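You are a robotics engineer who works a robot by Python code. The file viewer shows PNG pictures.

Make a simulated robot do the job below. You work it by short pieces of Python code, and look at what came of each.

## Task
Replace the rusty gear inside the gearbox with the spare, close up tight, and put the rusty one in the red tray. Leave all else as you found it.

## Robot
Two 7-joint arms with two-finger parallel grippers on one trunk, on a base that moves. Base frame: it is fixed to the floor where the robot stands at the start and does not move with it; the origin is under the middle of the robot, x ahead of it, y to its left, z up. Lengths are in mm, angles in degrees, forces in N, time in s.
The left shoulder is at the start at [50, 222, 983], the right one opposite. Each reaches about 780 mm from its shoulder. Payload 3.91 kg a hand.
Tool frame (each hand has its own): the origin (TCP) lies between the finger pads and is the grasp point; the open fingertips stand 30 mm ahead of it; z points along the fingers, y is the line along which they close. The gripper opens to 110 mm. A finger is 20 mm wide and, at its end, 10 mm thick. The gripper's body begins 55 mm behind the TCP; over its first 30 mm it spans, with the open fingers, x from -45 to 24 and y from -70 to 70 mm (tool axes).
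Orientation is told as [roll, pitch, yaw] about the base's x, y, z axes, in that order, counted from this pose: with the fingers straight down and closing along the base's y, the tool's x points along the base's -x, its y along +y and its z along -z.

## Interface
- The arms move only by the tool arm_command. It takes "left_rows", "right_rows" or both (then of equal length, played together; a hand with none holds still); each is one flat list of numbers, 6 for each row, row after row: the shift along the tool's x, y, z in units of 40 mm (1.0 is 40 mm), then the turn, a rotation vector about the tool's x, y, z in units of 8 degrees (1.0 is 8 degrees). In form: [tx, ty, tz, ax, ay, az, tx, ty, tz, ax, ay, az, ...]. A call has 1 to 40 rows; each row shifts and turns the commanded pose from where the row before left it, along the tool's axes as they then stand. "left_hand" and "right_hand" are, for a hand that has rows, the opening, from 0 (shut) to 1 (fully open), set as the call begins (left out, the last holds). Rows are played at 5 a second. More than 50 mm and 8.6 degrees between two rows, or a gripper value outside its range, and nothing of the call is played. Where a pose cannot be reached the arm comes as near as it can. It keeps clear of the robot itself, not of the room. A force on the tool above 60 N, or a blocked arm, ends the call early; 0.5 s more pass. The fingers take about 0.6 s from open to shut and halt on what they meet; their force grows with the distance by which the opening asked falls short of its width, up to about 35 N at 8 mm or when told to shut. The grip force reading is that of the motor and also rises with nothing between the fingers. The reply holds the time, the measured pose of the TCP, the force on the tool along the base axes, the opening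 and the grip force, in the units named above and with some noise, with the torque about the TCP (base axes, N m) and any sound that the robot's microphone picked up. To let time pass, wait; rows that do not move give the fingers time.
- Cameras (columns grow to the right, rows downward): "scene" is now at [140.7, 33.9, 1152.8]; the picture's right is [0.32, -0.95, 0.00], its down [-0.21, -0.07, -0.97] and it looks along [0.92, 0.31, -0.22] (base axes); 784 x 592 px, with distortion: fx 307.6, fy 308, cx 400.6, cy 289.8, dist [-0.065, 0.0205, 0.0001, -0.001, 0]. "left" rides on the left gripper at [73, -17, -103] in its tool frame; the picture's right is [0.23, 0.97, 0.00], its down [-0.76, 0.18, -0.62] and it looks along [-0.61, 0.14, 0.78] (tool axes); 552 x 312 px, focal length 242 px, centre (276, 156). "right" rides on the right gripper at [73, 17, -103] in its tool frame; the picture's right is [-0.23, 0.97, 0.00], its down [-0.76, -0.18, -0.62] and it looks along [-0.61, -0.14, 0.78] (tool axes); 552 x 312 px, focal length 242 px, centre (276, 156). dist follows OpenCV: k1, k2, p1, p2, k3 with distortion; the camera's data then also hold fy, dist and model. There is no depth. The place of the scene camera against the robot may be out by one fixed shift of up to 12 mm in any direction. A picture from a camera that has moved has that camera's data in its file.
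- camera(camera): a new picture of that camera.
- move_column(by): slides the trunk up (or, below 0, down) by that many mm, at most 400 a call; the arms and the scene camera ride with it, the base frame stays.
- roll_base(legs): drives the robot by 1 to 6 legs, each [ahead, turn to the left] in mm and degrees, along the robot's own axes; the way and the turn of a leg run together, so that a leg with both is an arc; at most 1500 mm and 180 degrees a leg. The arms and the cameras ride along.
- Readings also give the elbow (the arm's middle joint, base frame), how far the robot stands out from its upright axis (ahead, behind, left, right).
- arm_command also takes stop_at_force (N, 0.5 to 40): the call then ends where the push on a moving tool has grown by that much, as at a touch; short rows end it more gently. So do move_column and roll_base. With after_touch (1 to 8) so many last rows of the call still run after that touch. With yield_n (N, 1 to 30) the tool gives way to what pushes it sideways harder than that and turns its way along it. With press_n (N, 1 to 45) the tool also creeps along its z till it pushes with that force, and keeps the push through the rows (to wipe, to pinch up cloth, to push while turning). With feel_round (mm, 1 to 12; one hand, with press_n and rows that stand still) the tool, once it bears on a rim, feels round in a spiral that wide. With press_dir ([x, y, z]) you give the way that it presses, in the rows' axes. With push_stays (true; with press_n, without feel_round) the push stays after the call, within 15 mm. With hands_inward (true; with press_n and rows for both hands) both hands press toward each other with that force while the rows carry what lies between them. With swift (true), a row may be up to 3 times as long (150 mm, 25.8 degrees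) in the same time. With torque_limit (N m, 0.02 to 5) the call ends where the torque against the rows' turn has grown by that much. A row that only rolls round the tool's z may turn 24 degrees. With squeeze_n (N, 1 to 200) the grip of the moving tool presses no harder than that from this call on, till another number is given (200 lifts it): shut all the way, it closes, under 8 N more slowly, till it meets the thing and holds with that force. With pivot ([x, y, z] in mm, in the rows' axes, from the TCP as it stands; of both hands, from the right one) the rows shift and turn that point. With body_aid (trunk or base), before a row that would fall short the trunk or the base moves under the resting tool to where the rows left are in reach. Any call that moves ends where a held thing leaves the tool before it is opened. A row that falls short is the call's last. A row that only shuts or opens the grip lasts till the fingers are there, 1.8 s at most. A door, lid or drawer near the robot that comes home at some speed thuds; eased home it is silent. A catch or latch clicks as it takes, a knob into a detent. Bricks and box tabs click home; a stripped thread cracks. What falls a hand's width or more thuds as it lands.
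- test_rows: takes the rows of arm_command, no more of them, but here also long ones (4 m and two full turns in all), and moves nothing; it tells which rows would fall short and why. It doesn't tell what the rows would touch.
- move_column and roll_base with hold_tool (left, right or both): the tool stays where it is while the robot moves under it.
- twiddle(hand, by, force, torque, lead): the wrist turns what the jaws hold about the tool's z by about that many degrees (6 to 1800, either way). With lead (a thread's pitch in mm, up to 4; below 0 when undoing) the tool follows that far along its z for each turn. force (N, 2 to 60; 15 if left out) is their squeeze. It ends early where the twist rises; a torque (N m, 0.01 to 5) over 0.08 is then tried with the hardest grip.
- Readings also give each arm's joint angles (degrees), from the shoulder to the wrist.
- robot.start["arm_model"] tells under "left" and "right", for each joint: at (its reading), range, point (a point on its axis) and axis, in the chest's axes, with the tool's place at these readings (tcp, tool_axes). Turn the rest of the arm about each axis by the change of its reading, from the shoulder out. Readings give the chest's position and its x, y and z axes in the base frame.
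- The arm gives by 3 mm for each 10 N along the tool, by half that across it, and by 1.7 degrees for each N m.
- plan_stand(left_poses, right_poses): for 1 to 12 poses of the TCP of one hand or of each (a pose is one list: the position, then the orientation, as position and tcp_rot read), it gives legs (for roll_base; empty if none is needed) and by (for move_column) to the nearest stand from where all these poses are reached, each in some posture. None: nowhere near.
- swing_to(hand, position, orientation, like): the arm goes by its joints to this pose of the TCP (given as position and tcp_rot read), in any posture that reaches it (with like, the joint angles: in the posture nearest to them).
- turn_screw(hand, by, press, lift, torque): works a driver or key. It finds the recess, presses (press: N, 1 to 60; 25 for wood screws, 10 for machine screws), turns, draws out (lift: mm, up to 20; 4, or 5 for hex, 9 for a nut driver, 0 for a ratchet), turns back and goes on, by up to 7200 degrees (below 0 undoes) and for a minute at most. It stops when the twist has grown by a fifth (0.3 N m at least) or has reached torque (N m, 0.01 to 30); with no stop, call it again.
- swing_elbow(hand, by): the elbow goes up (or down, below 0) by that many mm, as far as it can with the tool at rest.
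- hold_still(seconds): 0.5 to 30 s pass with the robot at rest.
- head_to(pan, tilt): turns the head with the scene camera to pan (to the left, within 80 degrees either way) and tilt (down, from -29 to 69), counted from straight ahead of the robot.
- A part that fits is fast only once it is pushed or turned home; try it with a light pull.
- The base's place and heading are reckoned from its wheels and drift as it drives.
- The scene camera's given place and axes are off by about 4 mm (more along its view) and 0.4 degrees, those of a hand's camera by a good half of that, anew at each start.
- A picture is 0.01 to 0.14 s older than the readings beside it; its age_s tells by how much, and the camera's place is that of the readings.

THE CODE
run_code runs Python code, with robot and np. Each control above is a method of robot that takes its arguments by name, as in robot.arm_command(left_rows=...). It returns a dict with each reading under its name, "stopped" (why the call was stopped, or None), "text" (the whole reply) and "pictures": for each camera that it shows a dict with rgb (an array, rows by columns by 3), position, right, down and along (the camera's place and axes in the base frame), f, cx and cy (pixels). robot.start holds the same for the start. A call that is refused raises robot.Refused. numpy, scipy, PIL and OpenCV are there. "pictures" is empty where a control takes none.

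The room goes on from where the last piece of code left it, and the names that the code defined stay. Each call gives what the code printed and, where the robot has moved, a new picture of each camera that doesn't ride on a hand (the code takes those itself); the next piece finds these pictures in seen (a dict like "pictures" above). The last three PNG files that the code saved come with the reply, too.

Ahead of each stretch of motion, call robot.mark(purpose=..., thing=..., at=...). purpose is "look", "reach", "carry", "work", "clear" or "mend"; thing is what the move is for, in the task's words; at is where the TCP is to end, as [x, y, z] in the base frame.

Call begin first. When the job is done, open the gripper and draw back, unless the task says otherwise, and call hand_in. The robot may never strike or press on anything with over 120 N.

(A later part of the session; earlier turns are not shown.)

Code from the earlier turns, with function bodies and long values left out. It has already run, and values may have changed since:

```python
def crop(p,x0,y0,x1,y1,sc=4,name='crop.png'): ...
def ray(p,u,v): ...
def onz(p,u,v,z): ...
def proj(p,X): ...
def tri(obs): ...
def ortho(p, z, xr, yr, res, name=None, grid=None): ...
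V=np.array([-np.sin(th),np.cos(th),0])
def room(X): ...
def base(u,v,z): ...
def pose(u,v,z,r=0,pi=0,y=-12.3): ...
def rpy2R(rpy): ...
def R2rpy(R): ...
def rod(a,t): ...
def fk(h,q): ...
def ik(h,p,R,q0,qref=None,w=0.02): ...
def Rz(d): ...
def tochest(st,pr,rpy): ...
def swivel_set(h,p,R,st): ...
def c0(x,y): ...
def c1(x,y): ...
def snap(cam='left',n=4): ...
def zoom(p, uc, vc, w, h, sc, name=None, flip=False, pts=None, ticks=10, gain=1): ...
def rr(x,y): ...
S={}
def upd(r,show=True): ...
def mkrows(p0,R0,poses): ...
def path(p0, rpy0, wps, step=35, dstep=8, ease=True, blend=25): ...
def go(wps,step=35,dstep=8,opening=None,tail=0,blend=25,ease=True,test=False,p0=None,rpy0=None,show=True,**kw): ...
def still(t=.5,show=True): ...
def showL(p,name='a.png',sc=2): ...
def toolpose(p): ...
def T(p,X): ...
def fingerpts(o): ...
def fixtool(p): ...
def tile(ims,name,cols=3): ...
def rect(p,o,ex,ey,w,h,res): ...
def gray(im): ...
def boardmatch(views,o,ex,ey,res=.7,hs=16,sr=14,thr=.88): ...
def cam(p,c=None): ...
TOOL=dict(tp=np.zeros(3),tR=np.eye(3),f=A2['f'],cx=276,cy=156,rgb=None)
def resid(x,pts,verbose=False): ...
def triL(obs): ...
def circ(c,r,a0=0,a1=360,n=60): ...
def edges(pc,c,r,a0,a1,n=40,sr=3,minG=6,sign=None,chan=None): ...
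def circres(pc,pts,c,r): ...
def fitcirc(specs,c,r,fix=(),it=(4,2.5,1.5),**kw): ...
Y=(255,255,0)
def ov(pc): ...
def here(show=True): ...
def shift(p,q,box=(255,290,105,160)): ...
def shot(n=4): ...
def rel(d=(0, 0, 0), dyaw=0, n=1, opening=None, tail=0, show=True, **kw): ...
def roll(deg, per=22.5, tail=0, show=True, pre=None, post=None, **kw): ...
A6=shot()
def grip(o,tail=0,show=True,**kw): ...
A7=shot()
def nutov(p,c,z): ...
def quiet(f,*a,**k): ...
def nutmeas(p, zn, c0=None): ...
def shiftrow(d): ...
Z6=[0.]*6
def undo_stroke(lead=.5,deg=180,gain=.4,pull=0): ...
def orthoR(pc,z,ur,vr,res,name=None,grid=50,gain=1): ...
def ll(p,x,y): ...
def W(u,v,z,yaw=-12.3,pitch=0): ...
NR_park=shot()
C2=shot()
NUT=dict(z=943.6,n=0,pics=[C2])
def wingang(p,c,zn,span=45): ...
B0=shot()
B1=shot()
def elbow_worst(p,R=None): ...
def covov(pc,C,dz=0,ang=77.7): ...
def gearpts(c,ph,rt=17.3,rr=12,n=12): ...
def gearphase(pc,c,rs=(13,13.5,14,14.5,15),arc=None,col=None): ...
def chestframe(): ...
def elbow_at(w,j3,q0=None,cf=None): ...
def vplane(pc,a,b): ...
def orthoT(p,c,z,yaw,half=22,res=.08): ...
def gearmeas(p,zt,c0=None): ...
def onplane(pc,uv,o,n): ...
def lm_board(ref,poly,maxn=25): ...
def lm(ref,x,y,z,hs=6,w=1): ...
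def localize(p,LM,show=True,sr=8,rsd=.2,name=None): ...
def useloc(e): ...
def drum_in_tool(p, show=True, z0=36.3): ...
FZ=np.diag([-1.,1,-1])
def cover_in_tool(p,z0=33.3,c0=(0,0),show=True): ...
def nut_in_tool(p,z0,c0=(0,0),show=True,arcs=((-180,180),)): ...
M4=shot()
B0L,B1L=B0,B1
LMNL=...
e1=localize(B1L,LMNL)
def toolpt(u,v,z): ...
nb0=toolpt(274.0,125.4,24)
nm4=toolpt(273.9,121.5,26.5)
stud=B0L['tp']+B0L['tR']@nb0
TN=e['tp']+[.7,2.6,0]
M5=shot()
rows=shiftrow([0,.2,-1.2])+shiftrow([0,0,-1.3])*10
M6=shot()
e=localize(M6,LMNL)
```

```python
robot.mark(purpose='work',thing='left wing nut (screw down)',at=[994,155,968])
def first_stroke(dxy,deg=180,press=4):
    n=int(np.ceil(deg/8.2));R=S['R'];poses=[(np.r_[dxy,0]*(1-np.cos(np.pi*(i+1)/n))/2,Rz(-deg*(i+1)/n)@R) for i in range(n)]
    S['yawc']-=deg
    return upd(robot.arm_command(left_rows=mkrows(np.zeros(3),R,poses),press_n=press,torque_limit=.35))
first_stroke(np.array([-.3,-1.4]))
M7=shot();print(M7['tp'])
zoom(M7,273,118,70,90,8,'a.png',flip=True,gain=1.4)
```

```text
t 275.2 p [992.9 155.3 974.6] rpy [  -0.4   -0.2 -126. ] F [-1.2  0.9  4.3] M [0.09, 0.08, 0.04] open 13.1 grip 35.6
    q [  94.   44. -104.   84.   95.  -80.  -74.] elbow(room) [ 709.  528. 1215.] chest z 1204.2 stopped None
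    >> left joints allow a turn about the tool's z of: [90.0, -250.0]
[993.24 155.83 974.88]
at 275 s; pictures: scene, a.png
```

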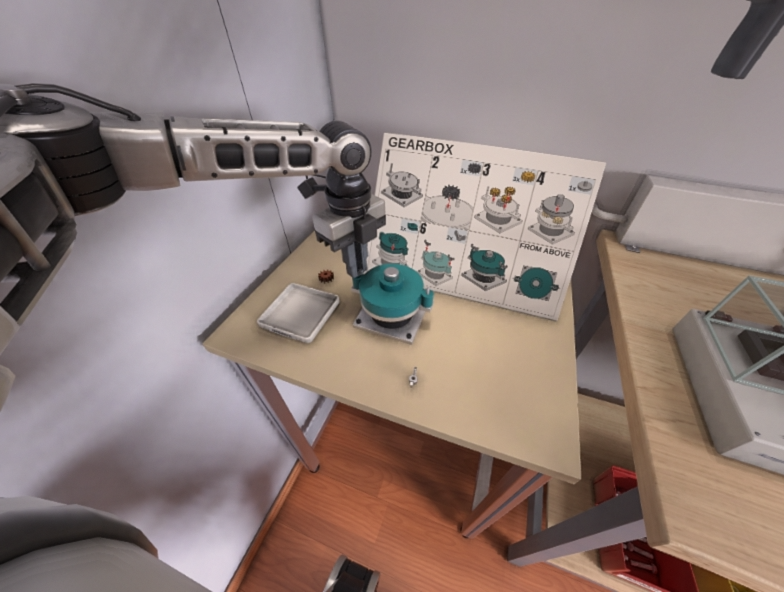

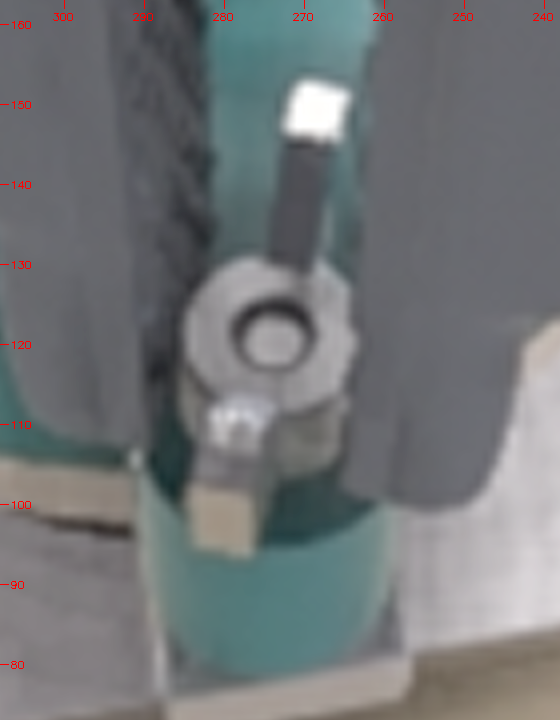

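```python
def stud_depth(p,x):
    # where the stud's flat tip shows against the boss top: its height relative to the boss top
    pc=cam(p);best=None
    t,E=quiet(fitcirc,[(pc,-180,180)],x,2.2,fix=(2,3),it=(2,1.5,1),sign=-1,minG=3)
    o=pc['position'];d=t[:3]-o;k=((x[:2]-o[:2])@d[:2])/(d[:2]@d[:2]);return (o+k*d)[2]-x[2]
TI=dict(n=1,z=947.9,pics=[])
def look_nut():
    grip(38,show=False);p=shot(3);TI['pics'].append(p);x,e,zn=nutmeas(p,TI['z']);wa=wingang(p,x,TI['z'])
    print('  n',TI['n'],'tool',p['tp'],'yaw %.0f'%S['rpy'][2],'nut-tool',x-p['tp'],'z %.1f by ear %.1f'%(TI['z'],zn),'stud %.1f'%stud_depth(p,x),'wa %.0f'%wa);TI['x']=x;TI['wa']=wa
def tighten_stroke(per=22.5,limit=.3,push=.7,deg=180):
    p=TI['pics'][-1];d=TI['x']-p['tp'];wa=TI['wa'] if abs(TI['wa'])>5 else 0
    d=np.r_[np.clip(.5*(d[:2]+[.1,.6]),-1,1),np.clip(d[2]+24.7,-2.5,1)]
    roll(180+wa,23,post=list(S['R'].T@Rz(-180-wa)@d/40)+[0,0,0],show=False)
    grip(0,show=False);op=S['r']['left_opening'];F0=S['F'].copy()
    roll(-deg,per,pre=[0,0,push/40,0,0,0],torque_limit=limit,show=False)
    r=S['r'];ex_=[l for l in r['text'].split('\n') if not l.startswith(('t:','left','right_','trunk','robot x','stands','chest','head'))]
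    TI['n']+=1;TI['z']-=.5
    print(TI['n'],'op',op,r['left_opening'],'F0',F0,'F',S['F'],'Mz',S['M'][2],'yaw',S['rpy'][2],'q3',S['q'][2],'elb v %.0f'%room(np.array(r['left_elbow']))[1],ex_)
    return r['stopped']
print('undoing series:',[round(stud_depth(p,nutmeas(p,943.6+.5*i)[0]),1) for i,p in enumerate(NUT['pics'])])
look_nut()
for i in range(3):
    if tighten_stroke(): break
    look_nut()
tile([zoom(p,273,122,50,70,6,flip=True,gain=1.3) for p in NUT['pics'][:-5:-1]+TI['pics']],'a.png',4)
```

```text
undoing series: [np.float64(1.9), np.float64(1.0), np.float64(1.0), np.float64(0.6), np.float64(0.0), np.float64(-0.5), np.float64(-0.5), np.float64(-1.0), np.float64(-1.7)]
  n 1 tool [995.27 154.97 975.55] yaw -126 nut-tool [ -1.02  -0.42 -27.65] z 947.9 by ear 946.5 stud -1.3 wa -0
2 op 12.7 12.7 F0 [ 1.5 -0.1  0.8] F [0.8 4.8 0.5] Mz 0.06 yaw -125.7 q3 -103.3 elb v 529 []
  n 2 tool [995.73 156.63 969.87] yaw -126 nut-tool [ -1.32  -1.04 -22.47] z 947.4 by ear 946.9 stud -0.5 wa 0
3 op 12.9 12.9 F0 [1.1 0.5 1.1] F [3.7 1.5 0.8] Mz 0.07 yaw -125.8 q3 -102.1 elb v 531 []
  n 3 tool [995.07 157.   971.31] yaw -126 nut-tool [ -1.    -1.64 -24.41] z 946.9 by ear 945.6 stud -0.1 wa 1
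4 op 12.6 12.6 F0 [-0.1 -0.5 -0.9] F [4.6 5.3 1.8] Mz 0.02 yaw -125.5 q3 -101.1 elb v 528 []
  n 4 tool [995.85 157.51 971.63] yaw -126 nut-tool [ -1.97  -2.78 -25.23] z 946.4 by ear 937.9 stud 0.3 wa 2
at 294 s; pictures: scene, a.png
```

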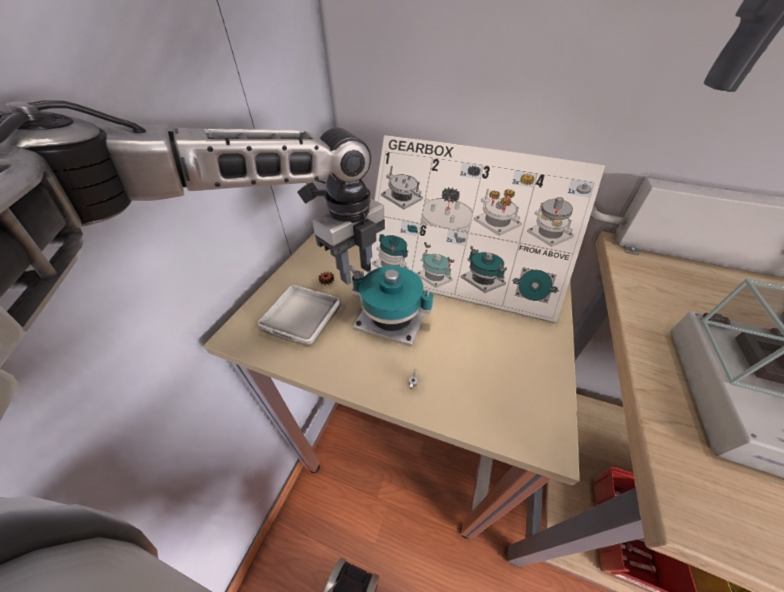

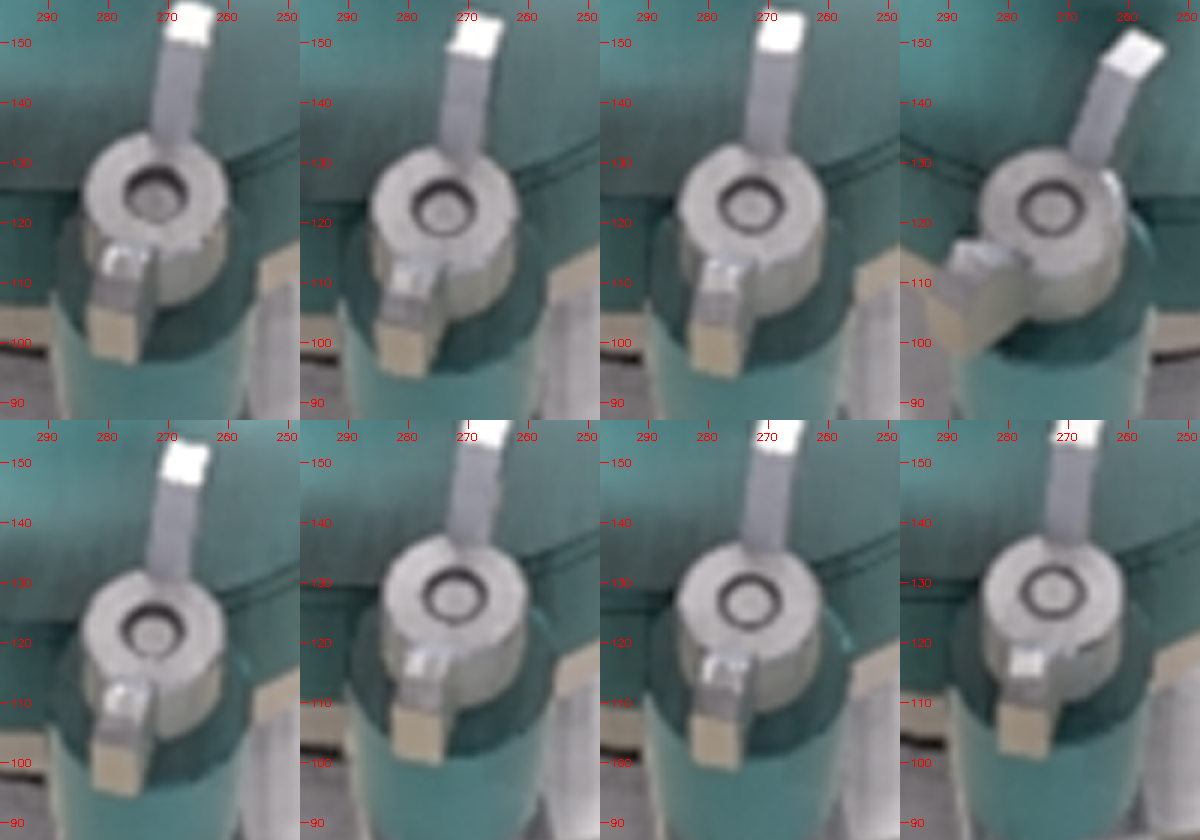

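```python
def tighten_stroke(per=22.5,limit=.3,push=.6,deg=180):
    p=TI['pics'][-1];d=TI['x']-p['tp'];wa=TI['wa'] if abs(TI['wa'])>5 else 0
    d=np.r_[np.clip(.16*TI['F'][:2],-1,1),np.clip(.6*(d[2]+24.7),-2.5,1)]
    roll(180+wa,23,post=list(S['R'].T@Rz(-180-wa)@d/40)+[0,0,0],show=False)
    grip(0,show=False);op=S['r']['left_opening'];F0=S['F'].copy()
    roll(-deg,per,pre=[0,0,push/40,0,0,0],torque_limit=limit,show=False)
    r=S['r'];ex_=[l for l in r['text'].split('\n') if not l.startswith(('t:','left','right_','trunk','robot x','stands','chest','head'))]
    TI['n']+=1;TI['z']-=.5;TI['F']=S['F'].copy()
    print(TI['n'],'op',op,r['left_opening'],'F0',F0,'F',S['F'],'Mz',S['M'][2],'yaw',S['rpy'][2],'z',S['p'][2],'q3',S['q'][2],'elb v %.0f'%room(np.array(r['left_elbow']))[1],ex_)
    return r['stopped']
TI['F']=np.array([4.6,5.3,0]);TI['z']=945.8
for per in (22.5,22.5,10,8,8):
    if tighten_stroke(per=per,limit=.25): break
    look_nut()
M8=shot()
tile([zoom(p,273,122,50,80,6,flip=True,gain=1.3) for p in TI['pics'][4:]+[M8,C2]],'a.png',4)
```

```text
5 op 12.9 12.5 F0 [ 1.7 -0.8 -0.4] F [3.7 0.  0.2] Mz 0.03 yaw -126.3 z 969.4 q3 -100.6 elb v 531 []
  n 5 tool [993.53 155.7  969.45] yaw -126 nut-tool [  0.84  -1.06 -24.15] z 945.3 by ear 942.5 stud 0.6 wa 4
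6 op 13.0 12.1 F0 [-2.3  1.   0. ] F [ 0.6 -1.4  2.5] Mz 0.01 yaw -126.2 z 968.1 q3 -100.0 elb v 529 []
  n 6 tool [993.84 156.94 967.79] yaw -126 nut-tool [  0.52  -1.36 -22.99] z 944.8 by ear 945.0 stud 1.0 wa 20
7 op 12.8 12.8 F0 [ 0.5 -0.2  0. ] F [-0.6  2.4  0. ] Mz 0.0 yaw -106.1 z 969.0 q3 -99.6 elb v 530 []
  n 7 tool [994.65 155.53 969.06] yaw -106 nut-tool [ -0.41  -0.99 -24.76] z 944.3 by ear 944.5 stud 1.6 wa 1
8 op 12.7 12.7 F0 [ 2.4 -1.3  0.6] F [-1.2  2.2 -0.2] Mz 0.09 yaw -106.0 z 968.7 q3 -100.8 elb v 531 []
  n 8 tool [994.95 155.31 969.73] yaw -106 nut-tool [ -0.95  -0.54 -25.93] z 943.8 by ear 943.7 stud 1.9 wa 4
9 op 12.7 12.0 F0 [ 0.4 -1.8  1. ] F [ 0.3 -0.2  0.4] Mz -0.13 yaw -0.6 z 968.8 q3 -100.7 elb v 531 ['stopped in row 11 (left hand): the torque grew by the amount asked; the commanded pose is now the measured one']
at 328 s; pictures: scene, a.png
```

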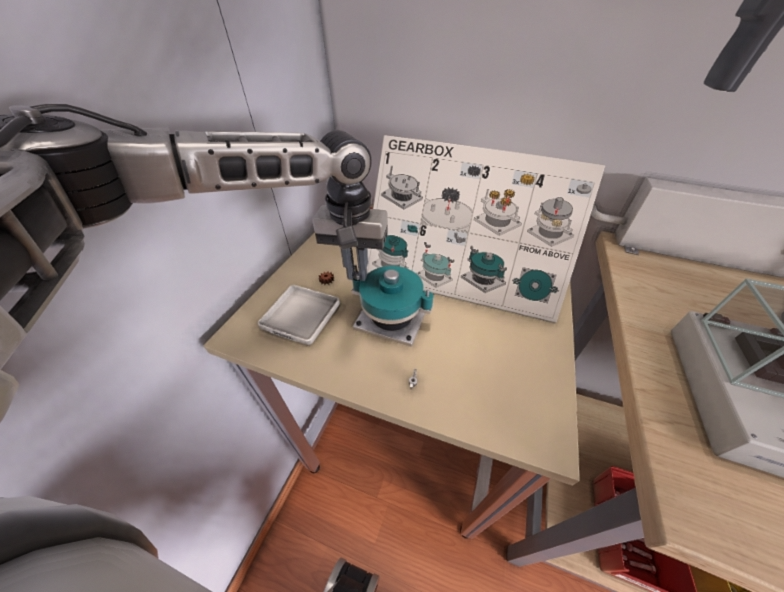

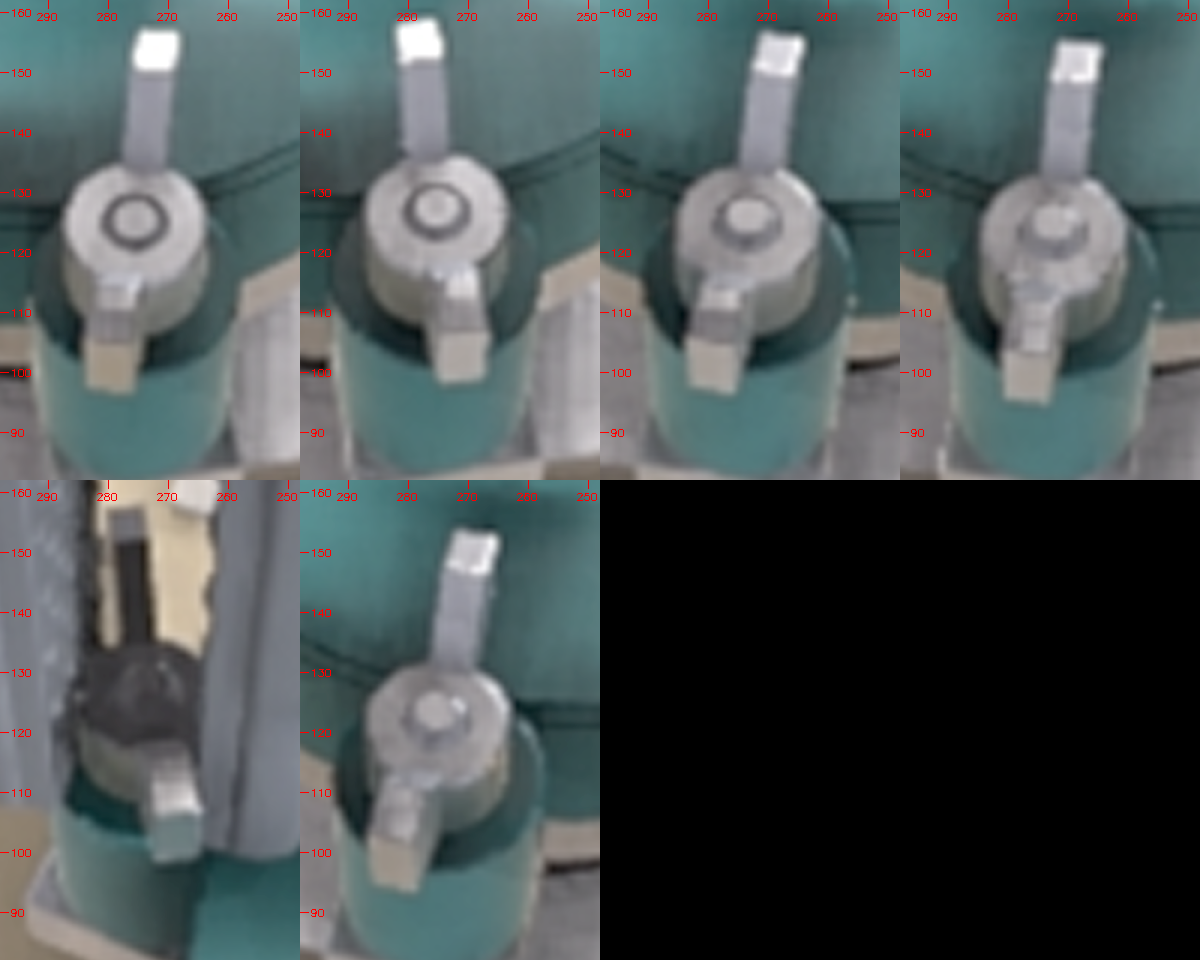

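```python
def wing_abs(p,z=943.6):
    pc=cam(p);return None
r=roll(-9,1.5,tail=2,torque_limit=.7)
M9=shot()
tile([zoom(p,273,122,60,80,8,flip=True,gain=1.5) for p in (M8,M9)],'a.png',2)
```

```text
t 329.2 p [993.9 156.4 968.8] rpy [ 0.2  0.6 -8.8] F [-2.  -0.8  2. ] M [0.03, 0.07, 0.32] open 12.1 grip 34.7
    q [  90.   44. -100.   84.   92.  -81.   43.] elbow(room) [ 711.  529. 1209.] chest z 1209.2 stopped None
    >> left joints allow a turn about the tool's z of: [210.0, -130.0]
at 329 s; pictures: scene, a.png
```

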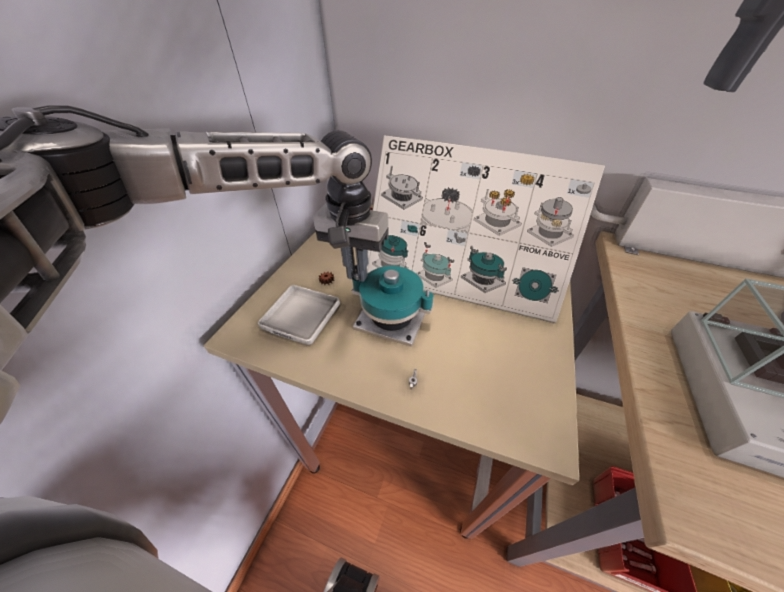

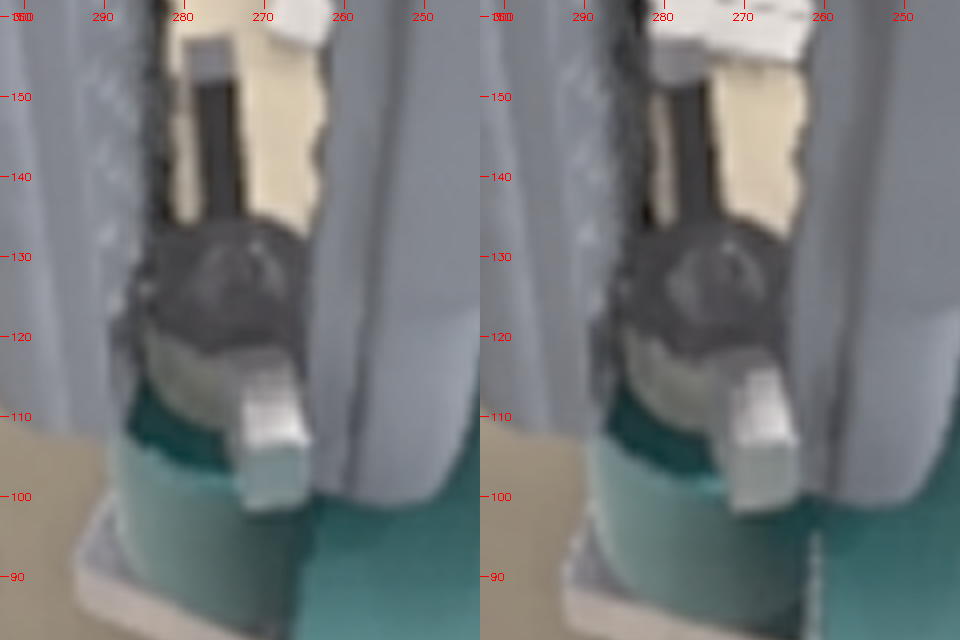

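```python
r=roll(-12,1.5,tail=2,torque_limit=.3)
M10=shot()
tile([zoom(p,273,122,60,80,8,flip=True,gain=1.5) for p in (M9,M10)],'a.png',2)
```

```text
t 331.7 p [994.  156.4 968.8] rpy [  0.3   0.6 -20.8] F [-1.2  0.4  0.6] M [0.05, -0.14, 0.41] open 12.4 grip 35.3
    q [  90.   44. -100.   84.   91.  -81.   31.] elbow(room) [ 707.  529. 1207.] chest z 1209.2 stopped None
    >> left joints allow a turn about the tool's z of: [200.0, -140.0]
at 332 s; pictures: scene, a.png
```

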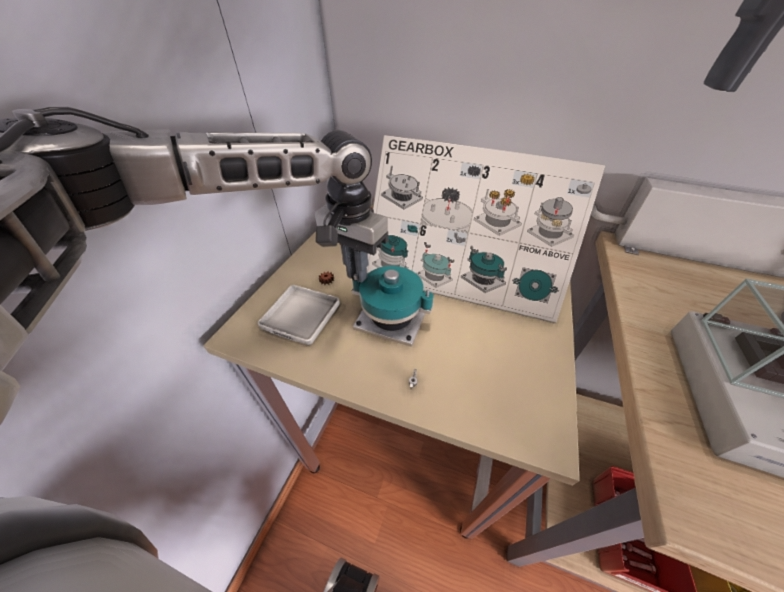

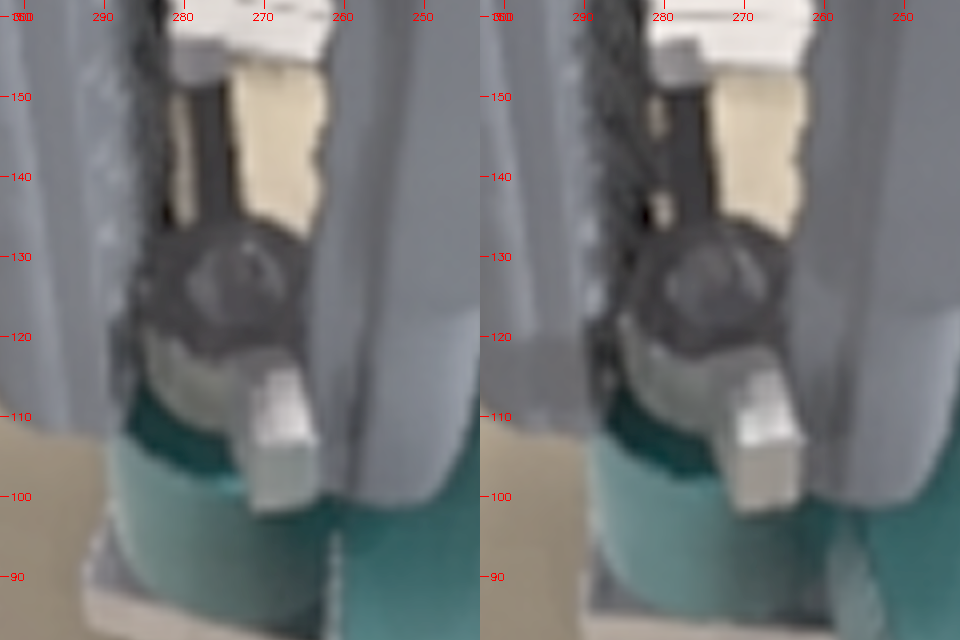

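```python
r=roll(-24,2,tail=2,torque_limit=.3)
M11=shot()
tile([zoom(p,273,122,60,80,8,flip=True,gain=1.5) for p in (M10,M11)],'a.png',2)
```

```text
t 336.1 p [994.1 156.5 968.8] rpy [  0.    0.6 -36.3] F [-1.1  0.6 -0.2] M [0.01, -0.02, 0.3] open 12.5 grip 35.8
    q [  90.   44. -100.   84.   91.  -81.   16.] elbow(room) [ 709.  527. 1207.] chest z 1210.6 stopped stopped in row 9 (left hand): the torque grew by the amount asked; the commanded pose is now the measured one
    >> left joints allow a turn about the tool's z of: [180.0, -150.0]
    >> stopped in row 9 (left hand): the torque grew by the amount asked; the commanded pose is now the measured one
at 336 s; pictures: scene, a.png
```

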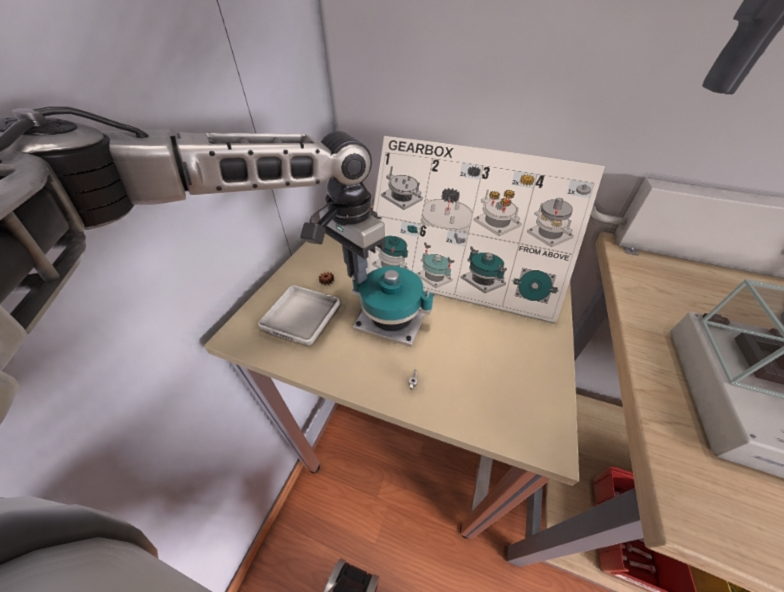

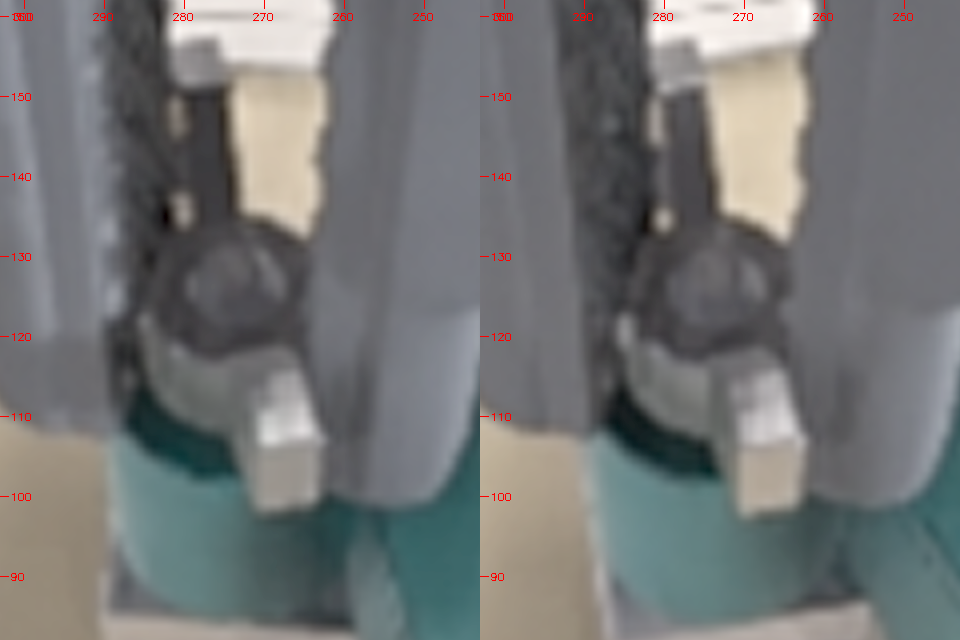

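```python
robot.mark(purpose='clear',thing='left wing nut',at=[994,156,1010])
grip(38,show=False)
M12=shot();S['yawc']=S['rpy'][2]
robot.mark(purpose='reach',thing='right wing nut',at=[843,32,883])
p=S['p'];q=NR_park['tp']
go([[p[0],p[1],1018,0,0.2,-34],[q[0]+25,q[1]+20,1015,0,0,-12.1],[q[0],q[1],970,0,0,-12.1],[q[0],q[1],900,0,0,-12.1]],step=28,blend=30,tail=2)
N1=shot();b,h,ovl=nut_in_tool(N1,N1['tp'][2]-857.7)
tile([zoom(M12,273,118,80,100,7,flip=True,gain=1.3),zoom(N1,273,112,80,100,7,flip=True,gain=1.3,pts=ovl)],'a.png',2)
```

```text
t 340.0 p [842.4  33.8 901. ] rpy [  0.1   0.  -12.3] F [0.1 0.3 1.1] M [-0.01, 0.01, -0.01] open 38.5 grip 0.0
    q [  85.   32. -106.  109.   80.  -74.   78.] elbow(room) [ 742.  477. 1172.] chest z 1202.0 stopped None
    >> left joints allow a turn about the tool's z of: [250.0, -90.0]
nut boss [ 1.86 -0.62 42.63] hole [ 1.73 -0.87 42.63] 3.2
at 340 s; pictures: scene, a.png
```

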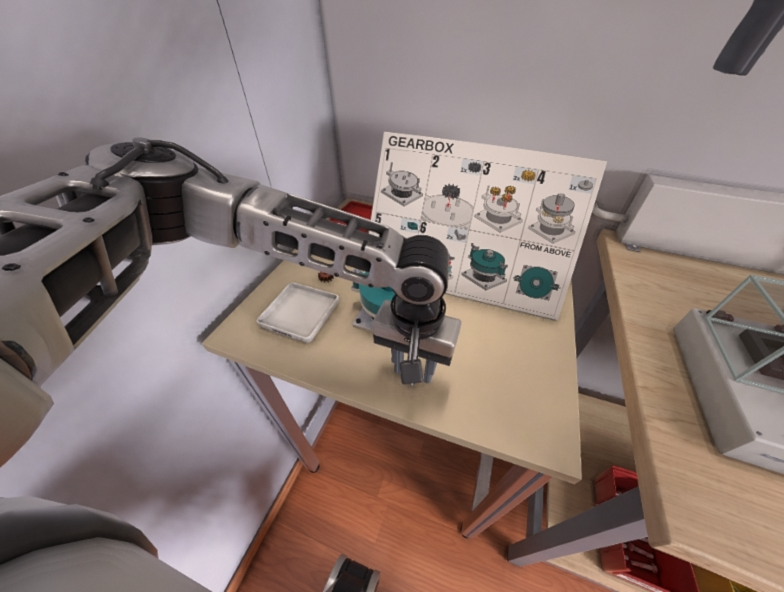

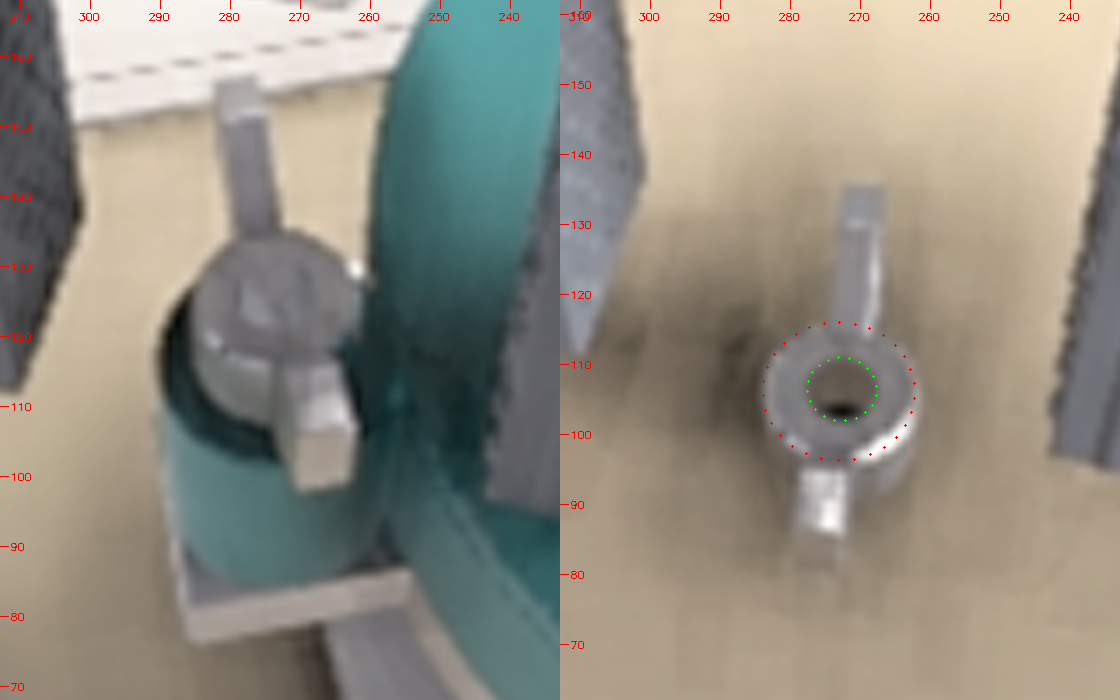

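```python
tgt=N1['tp']+N1['tR']@((b+h)/2-[0,.15,24.5]);print(tgt)
go([[*tgt,0,0,-8]],step=8,tail=1,opening=30)
N2=shot();b,h,ovl=nut_in_tool(N2,N2['tp'][2]-857.7)
d=(b+h)/2-[0,.15,24.5];print(d)
upd(robot.arm_command(left_rows=[float(v) for v in np.r_[np.clip(d*.7,-1.2,1.2)/40,0,0,0]]+Z6*3,left_hand=0))
N3=shot();zN=N3['tp'][2]-857.7;b,h,ovl=nut_in_tool(N3,zN)
zoom(N3,273,118,70,80,9,'a.png',flip=True,gain=1.5,pts=ovl)
```

```text
[841.77  34.03 882.2 ]
t 341.3 p [840.1  32.7 881.1] rpy [ 0.1  0.  -8.1] F [-0.6  0.6  0. ] M [-0.03, -0.01, 0.0] open 30.2 grip 0.0
    q [  82.   31. -106.  107.   77.  -73.   83.] elbow(room) [ 739.  473. 1163.] chest z 1202.0 stopped None
    >> left joints allow a turn about the tool's z of: [250.0, -90.0]
nut boss [-0.19  0.59 23.96] hole [-0.09  0.59 23.96] 3.21
[-0.14  0.44 -0.54]
t 342.5 p [840.2  32.7 881. ] rpy [ 0.1  0.  -8.1] F [-0.1 -0.3  0. ] M [0.0, 0.02, -0.04] open 12.6 grip 34.3
    q [  82.   31. -106.  107.   77.  -73.   83.] elbow(room) [ 741.  478. 1160.] chest z 1202.0 stopped None
    >> left joints allow a turn about the tool's z of: [250.0, -90.0]
nut boss [ 0.17  0.96 23.87] hole [-0.3   0.2  23.87] 3.53
at 343 s; pictures: scene, a.png
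```

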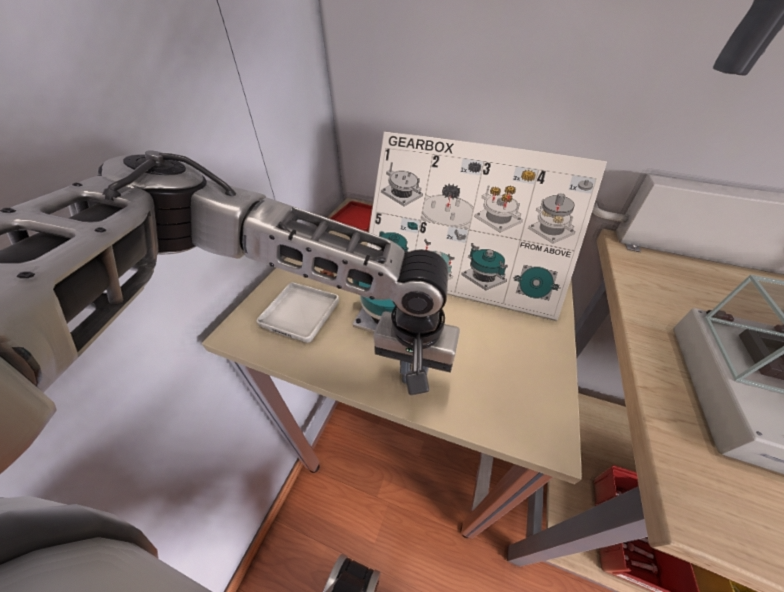

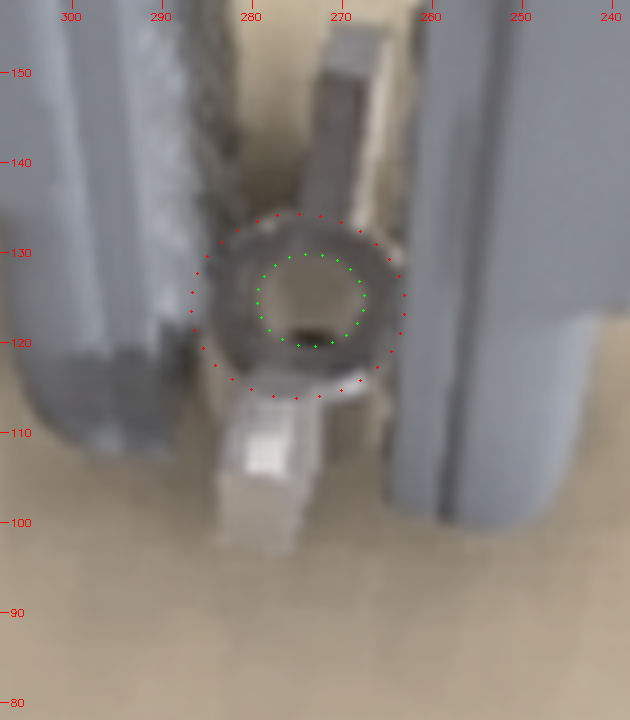

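```python
robot.mark(purpose='carry',thing='right wing nut',at=[965,23,973])
p=S['p']
go([[p[0],p[1],960,0,0,0],[890,28,1003,0,0,35],[964.8,23.6,1003,0,0,74],[964.8,23.6,985,0,0,75]],step=26,dstep=8.3,blend=25,tail=2)
N4=shot()
LMNR=lm_board(A7,[(790,290),(965,290),(1104,160),(1104,624),(785,624)],22)+[lm(A7,466,418,865,5,1.5),lm(A7,666,464,865,5,1.5),lm(A7,447,435,863,5),lm(A7,683,490,863,5),lm(A7,521,458,909.5,4,.7),lm(A7,578,468,909.5,4,.7)]
e6=localize(A6,LMNR)
e=localize(N4,LMNR,name='a.png');useloc(e)
b7,h7,ovl=nut_in_tool(A7,A7['tp'][2]-944.1)
studR=A7['tp']+A7['tR']@b7
pc=cam(A7);x,E=fitcirc([(pc,150,190),(pc,-35,5)],[*studR[:2],935.6],10.5,fix=(2,3),it=(2,1.3));print('stud',studR)
nR4=np.array([-.25,.2,23.9]);print('nut now',e['tp']+e['tR']@nR4)
tile([zoom(A7,273,118,80,100,7,flip=True,gain=1.3,pts=ovl),zoom(N4,273,112,80,100,7,flip=True,gain=1.3,pts=[(proj(cam(e),circ([*studR[:2],935.6],10.5)),Y)])],'b.png',2)
```

```text
t 345.8 p [966.3  24.1 983.9] rpy [ 0.  -0.1 75.2] F [ 0.5  0.  -0.1] M [0.0, 0.0, -0.01] open 12.6 grip 34.6
    q [ 92.  26. -98.  81.  93. -84. 142.] elbow(room) [ 755.  454. 1206.] chest z 1198.1 stopped None
    >> left joints allow a turn about the tool's z of: [310.0, -30.0]
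localized: n 26 of 28 mad 0.04 corr [-0.54 -1.22  0.11  0.11  0.01  0.07] sd [0.19 0.2  0.17] -> [964.31  23.99 968.86] [-0.12 -0.27 78.15]
localized: n 26 of 28 mad 0.06 corr [-2.11 -1.27  0.39  0.   -0.07  0.04] sd [0.28 0.25 0.2 ] -> [964.05  23.73 985.5 ] [-0.15 -0.08 75.29]
nut boss [-1.35  0.24 24.81] hole [-0.99 -0.06 24.81] 3.18
circle [963.83  22.86 935.6   10.5 ] n 16 mad 0.23
stud [964.18  24.7  944.1 ]
nut now [963.99  24.03 961.6 ]
at 346 s; pictures: scene, a.png, b.png
```

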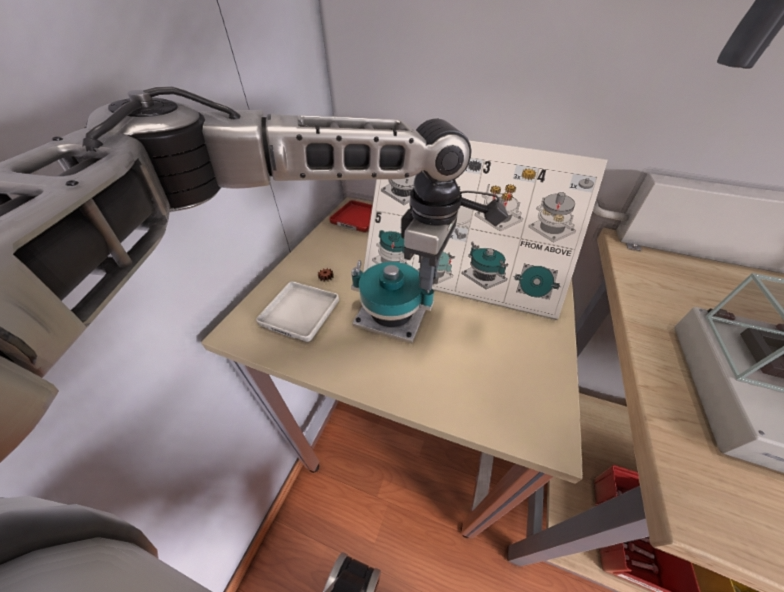

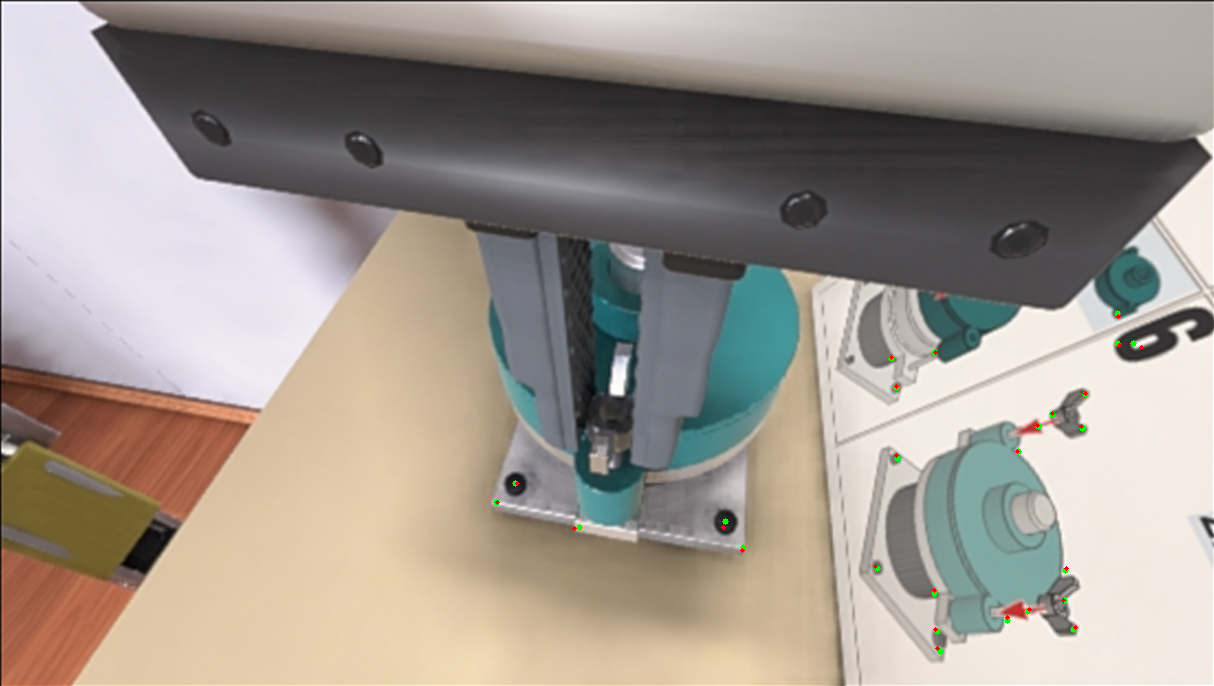

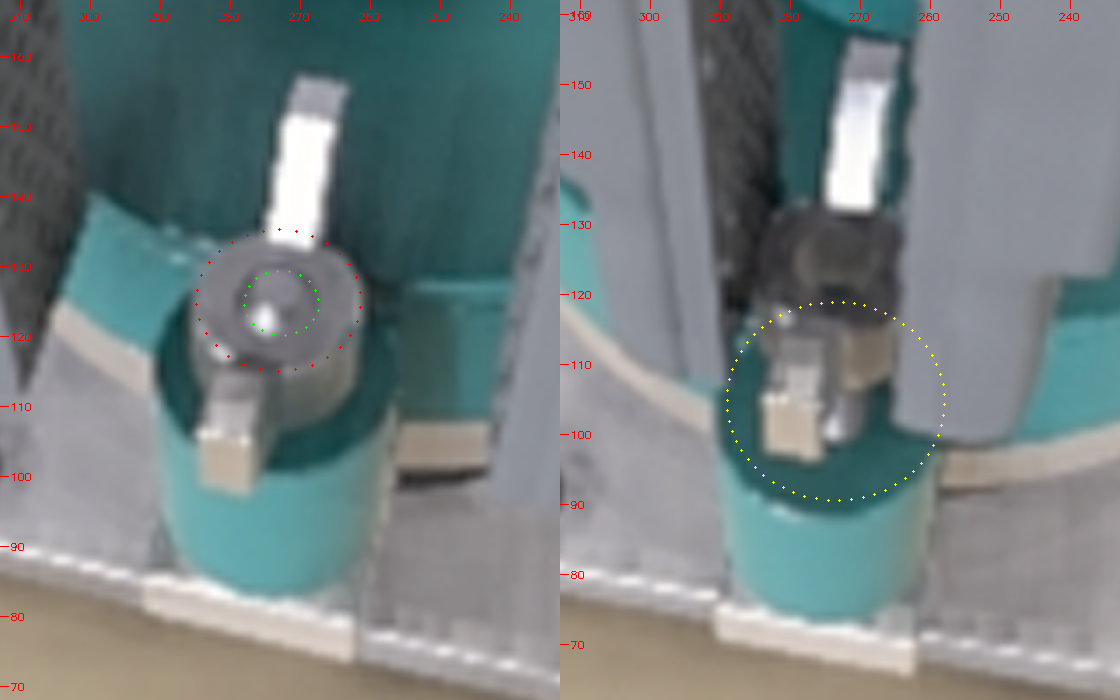

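```python
robot.mark(purpose='work',thing='right wing nut (start on its stud)',at=[965,24,973])
TN=e['tp']+[.15,.2,0]
rel([.1,.1,-4.5],0,2,tail=1,show=False)
N5=shot();e=localize(N5,LMNR);useloc(e);d=TN-e['tp'];print('to go',d)
rows=shiftrow([.7*d[0],.7*d[1],-.7])+shiftrow([0,0,-1.2])*10
upd(robot.arm_command(left_rows=[float(v) for v in rows],stop_at_force=4))
N6=shot();e=localize(N6,LMNR);useloc(e);print('to go',TN-e['tp'],'boss top z',e['tp'][2]-23.9)
zoom(N6,273,112,80,100,7,'a.png',flip=True,gain=1.5)
```

```text
localized: n 26 of 28 mad 0.06 corr [-1.68 -1.33  0.82  0.03 -0.09 -0.07] sd [0.27 0.24 0.2 ] -> [964.12  23.97 980.43] [-0.12 -0.1  75.2 ]
to go [ 0.08 -0.04  5.07]
t 349.0 p [966.5  23.5 972.2] rpy [ 0.  -0.1 75.2] F [ 0.6 -0.9 -0.1] M [0.0, 0.0, 0.01] open 12.6 grip 34.7
    q [ 91.  26. -98.  81.  92. -82. 142.] elbow(room) [ 757.  450. 1201.] chest z 1198.1 stopped stopped in row 10 (left hand): the force on the tool changed by as much as was asked; the commanded pose now lies on the row's line, as far along as the tool got
    >> left joints allow a turn about the tool's z of: [310.0, -30.0]
    >> stopped in row 10 (left hand): the force on the tool changed by as much as was asked; the commanded pose now lies on the row's line, as far along as the tool got
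localized: n 27 of 28 mad 0.05 corr [-2.35 -1.21  0.35  0.05 -0.05  0.01] sd [0.19 0.2  0.18] -> [964.16  23.27 973.02] [-0.08 -0.08 75.2 ]
to go [ 0.04  0.65 12.48] boss top z 949.1205748824149
at 349 s; pictures: scene, a.png
```

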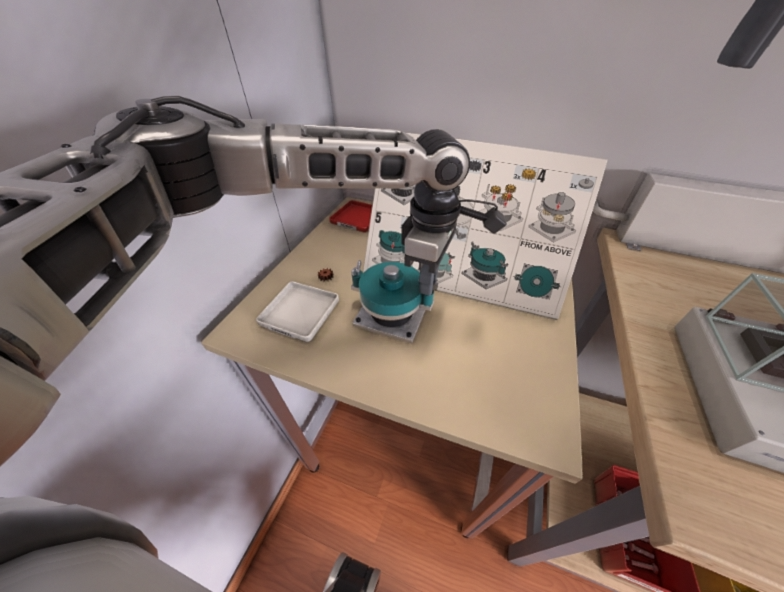

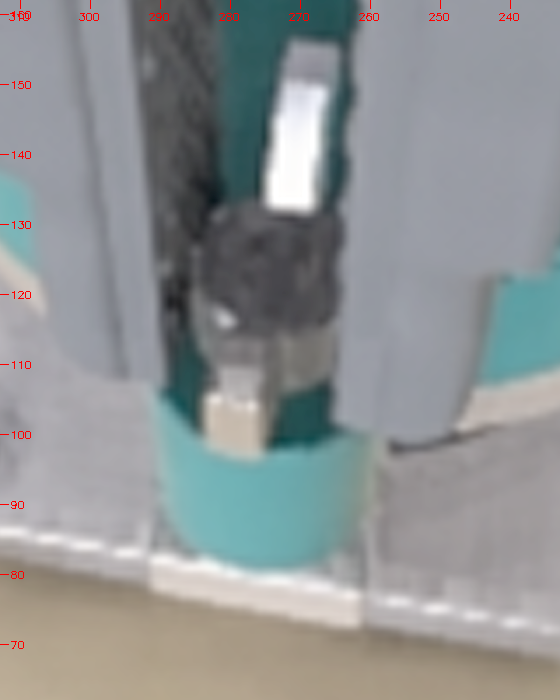

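```python
robot.mark(purpose='work',thing='right wing nut (screw down)',at=[966,22,968])
first_stroke(np.array([0,-1.0]))
TIL=TI;TI=dict(n=1,z=947.7,pics=[],F=np.array([0,3.,0]))
look_nut()
for per in (22.5,22.5,22.5):
    if tighten_stroke(per=per,limit=.25): break
    look_nut()
tile([zoom(p,273,122,50,80,6,flip=True,gain=1.3) for p in TI['pics']],'a.png',4)
```

```text
t 353.8 p [965.9  22.5 971.5] rpy [   0.1   -0.3 -104.7] F [ 2.9 -0.2  3.6] M [0.01, 0.0, 0.0] open 12.6 grip 35.1
    q [ 86.  26. -91.  81.  87. -86. -38.] elbow(room) [ 754.  454. 1182.] chest z 1198.1 stopped None
    >> left joints allow a turn about the tool's z of: [130.0, -210.0]
  n 1 tool [965.66  22.4  971.39] yaw -105 nut-tool [  0.5    0.14 -23.69] z 947.7 by ear 947.5 stud -0.3 wa 2
2 op 12.9 12.7 F0 [ 0.5 -0.5 -0.8] F [ 3.2 -2.1 -0.3] Mz 0.03 yaw -104.9 z 970.8 q3 -90.5 elb v 452 []
  n 2 tool [965.36  24.96 970.24] yaw -105 nut-tool [ -0.75   2.34 -23.04] z 947.2 by ear 939.5 stud 1.1 wa 16
3 op 12.6 12.5 F0 [1.3 0.3 0.5] F [ 2.7 -3.3 -0.2] Mz 0.01 yaw -89.0 z 968.3 q3 -90.9 elb v 452 []
  n 3 tool [965.58  24.41 969.53] yaw -89 nut-tool [  0.77  -2.14 -22.83] z 946.7 by ear 946.8 stud 0.6 wa -15
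4 op 12.8 12.8 F0 [-1.1  0.7  0.5] F [-0.3  2.7  2.7] Mz 0.04 yaw -104.0 z 971.8 q3 -91.5 elb v 453 []
  n 4 tool [965.6   22.14 969.64] yaw -104 nut-tool [  0.07   0.6  -23.44] z 946.2 by ear 945.8 stud 1.0 wa 1
at 372 s; pictures: scene, a.png
```

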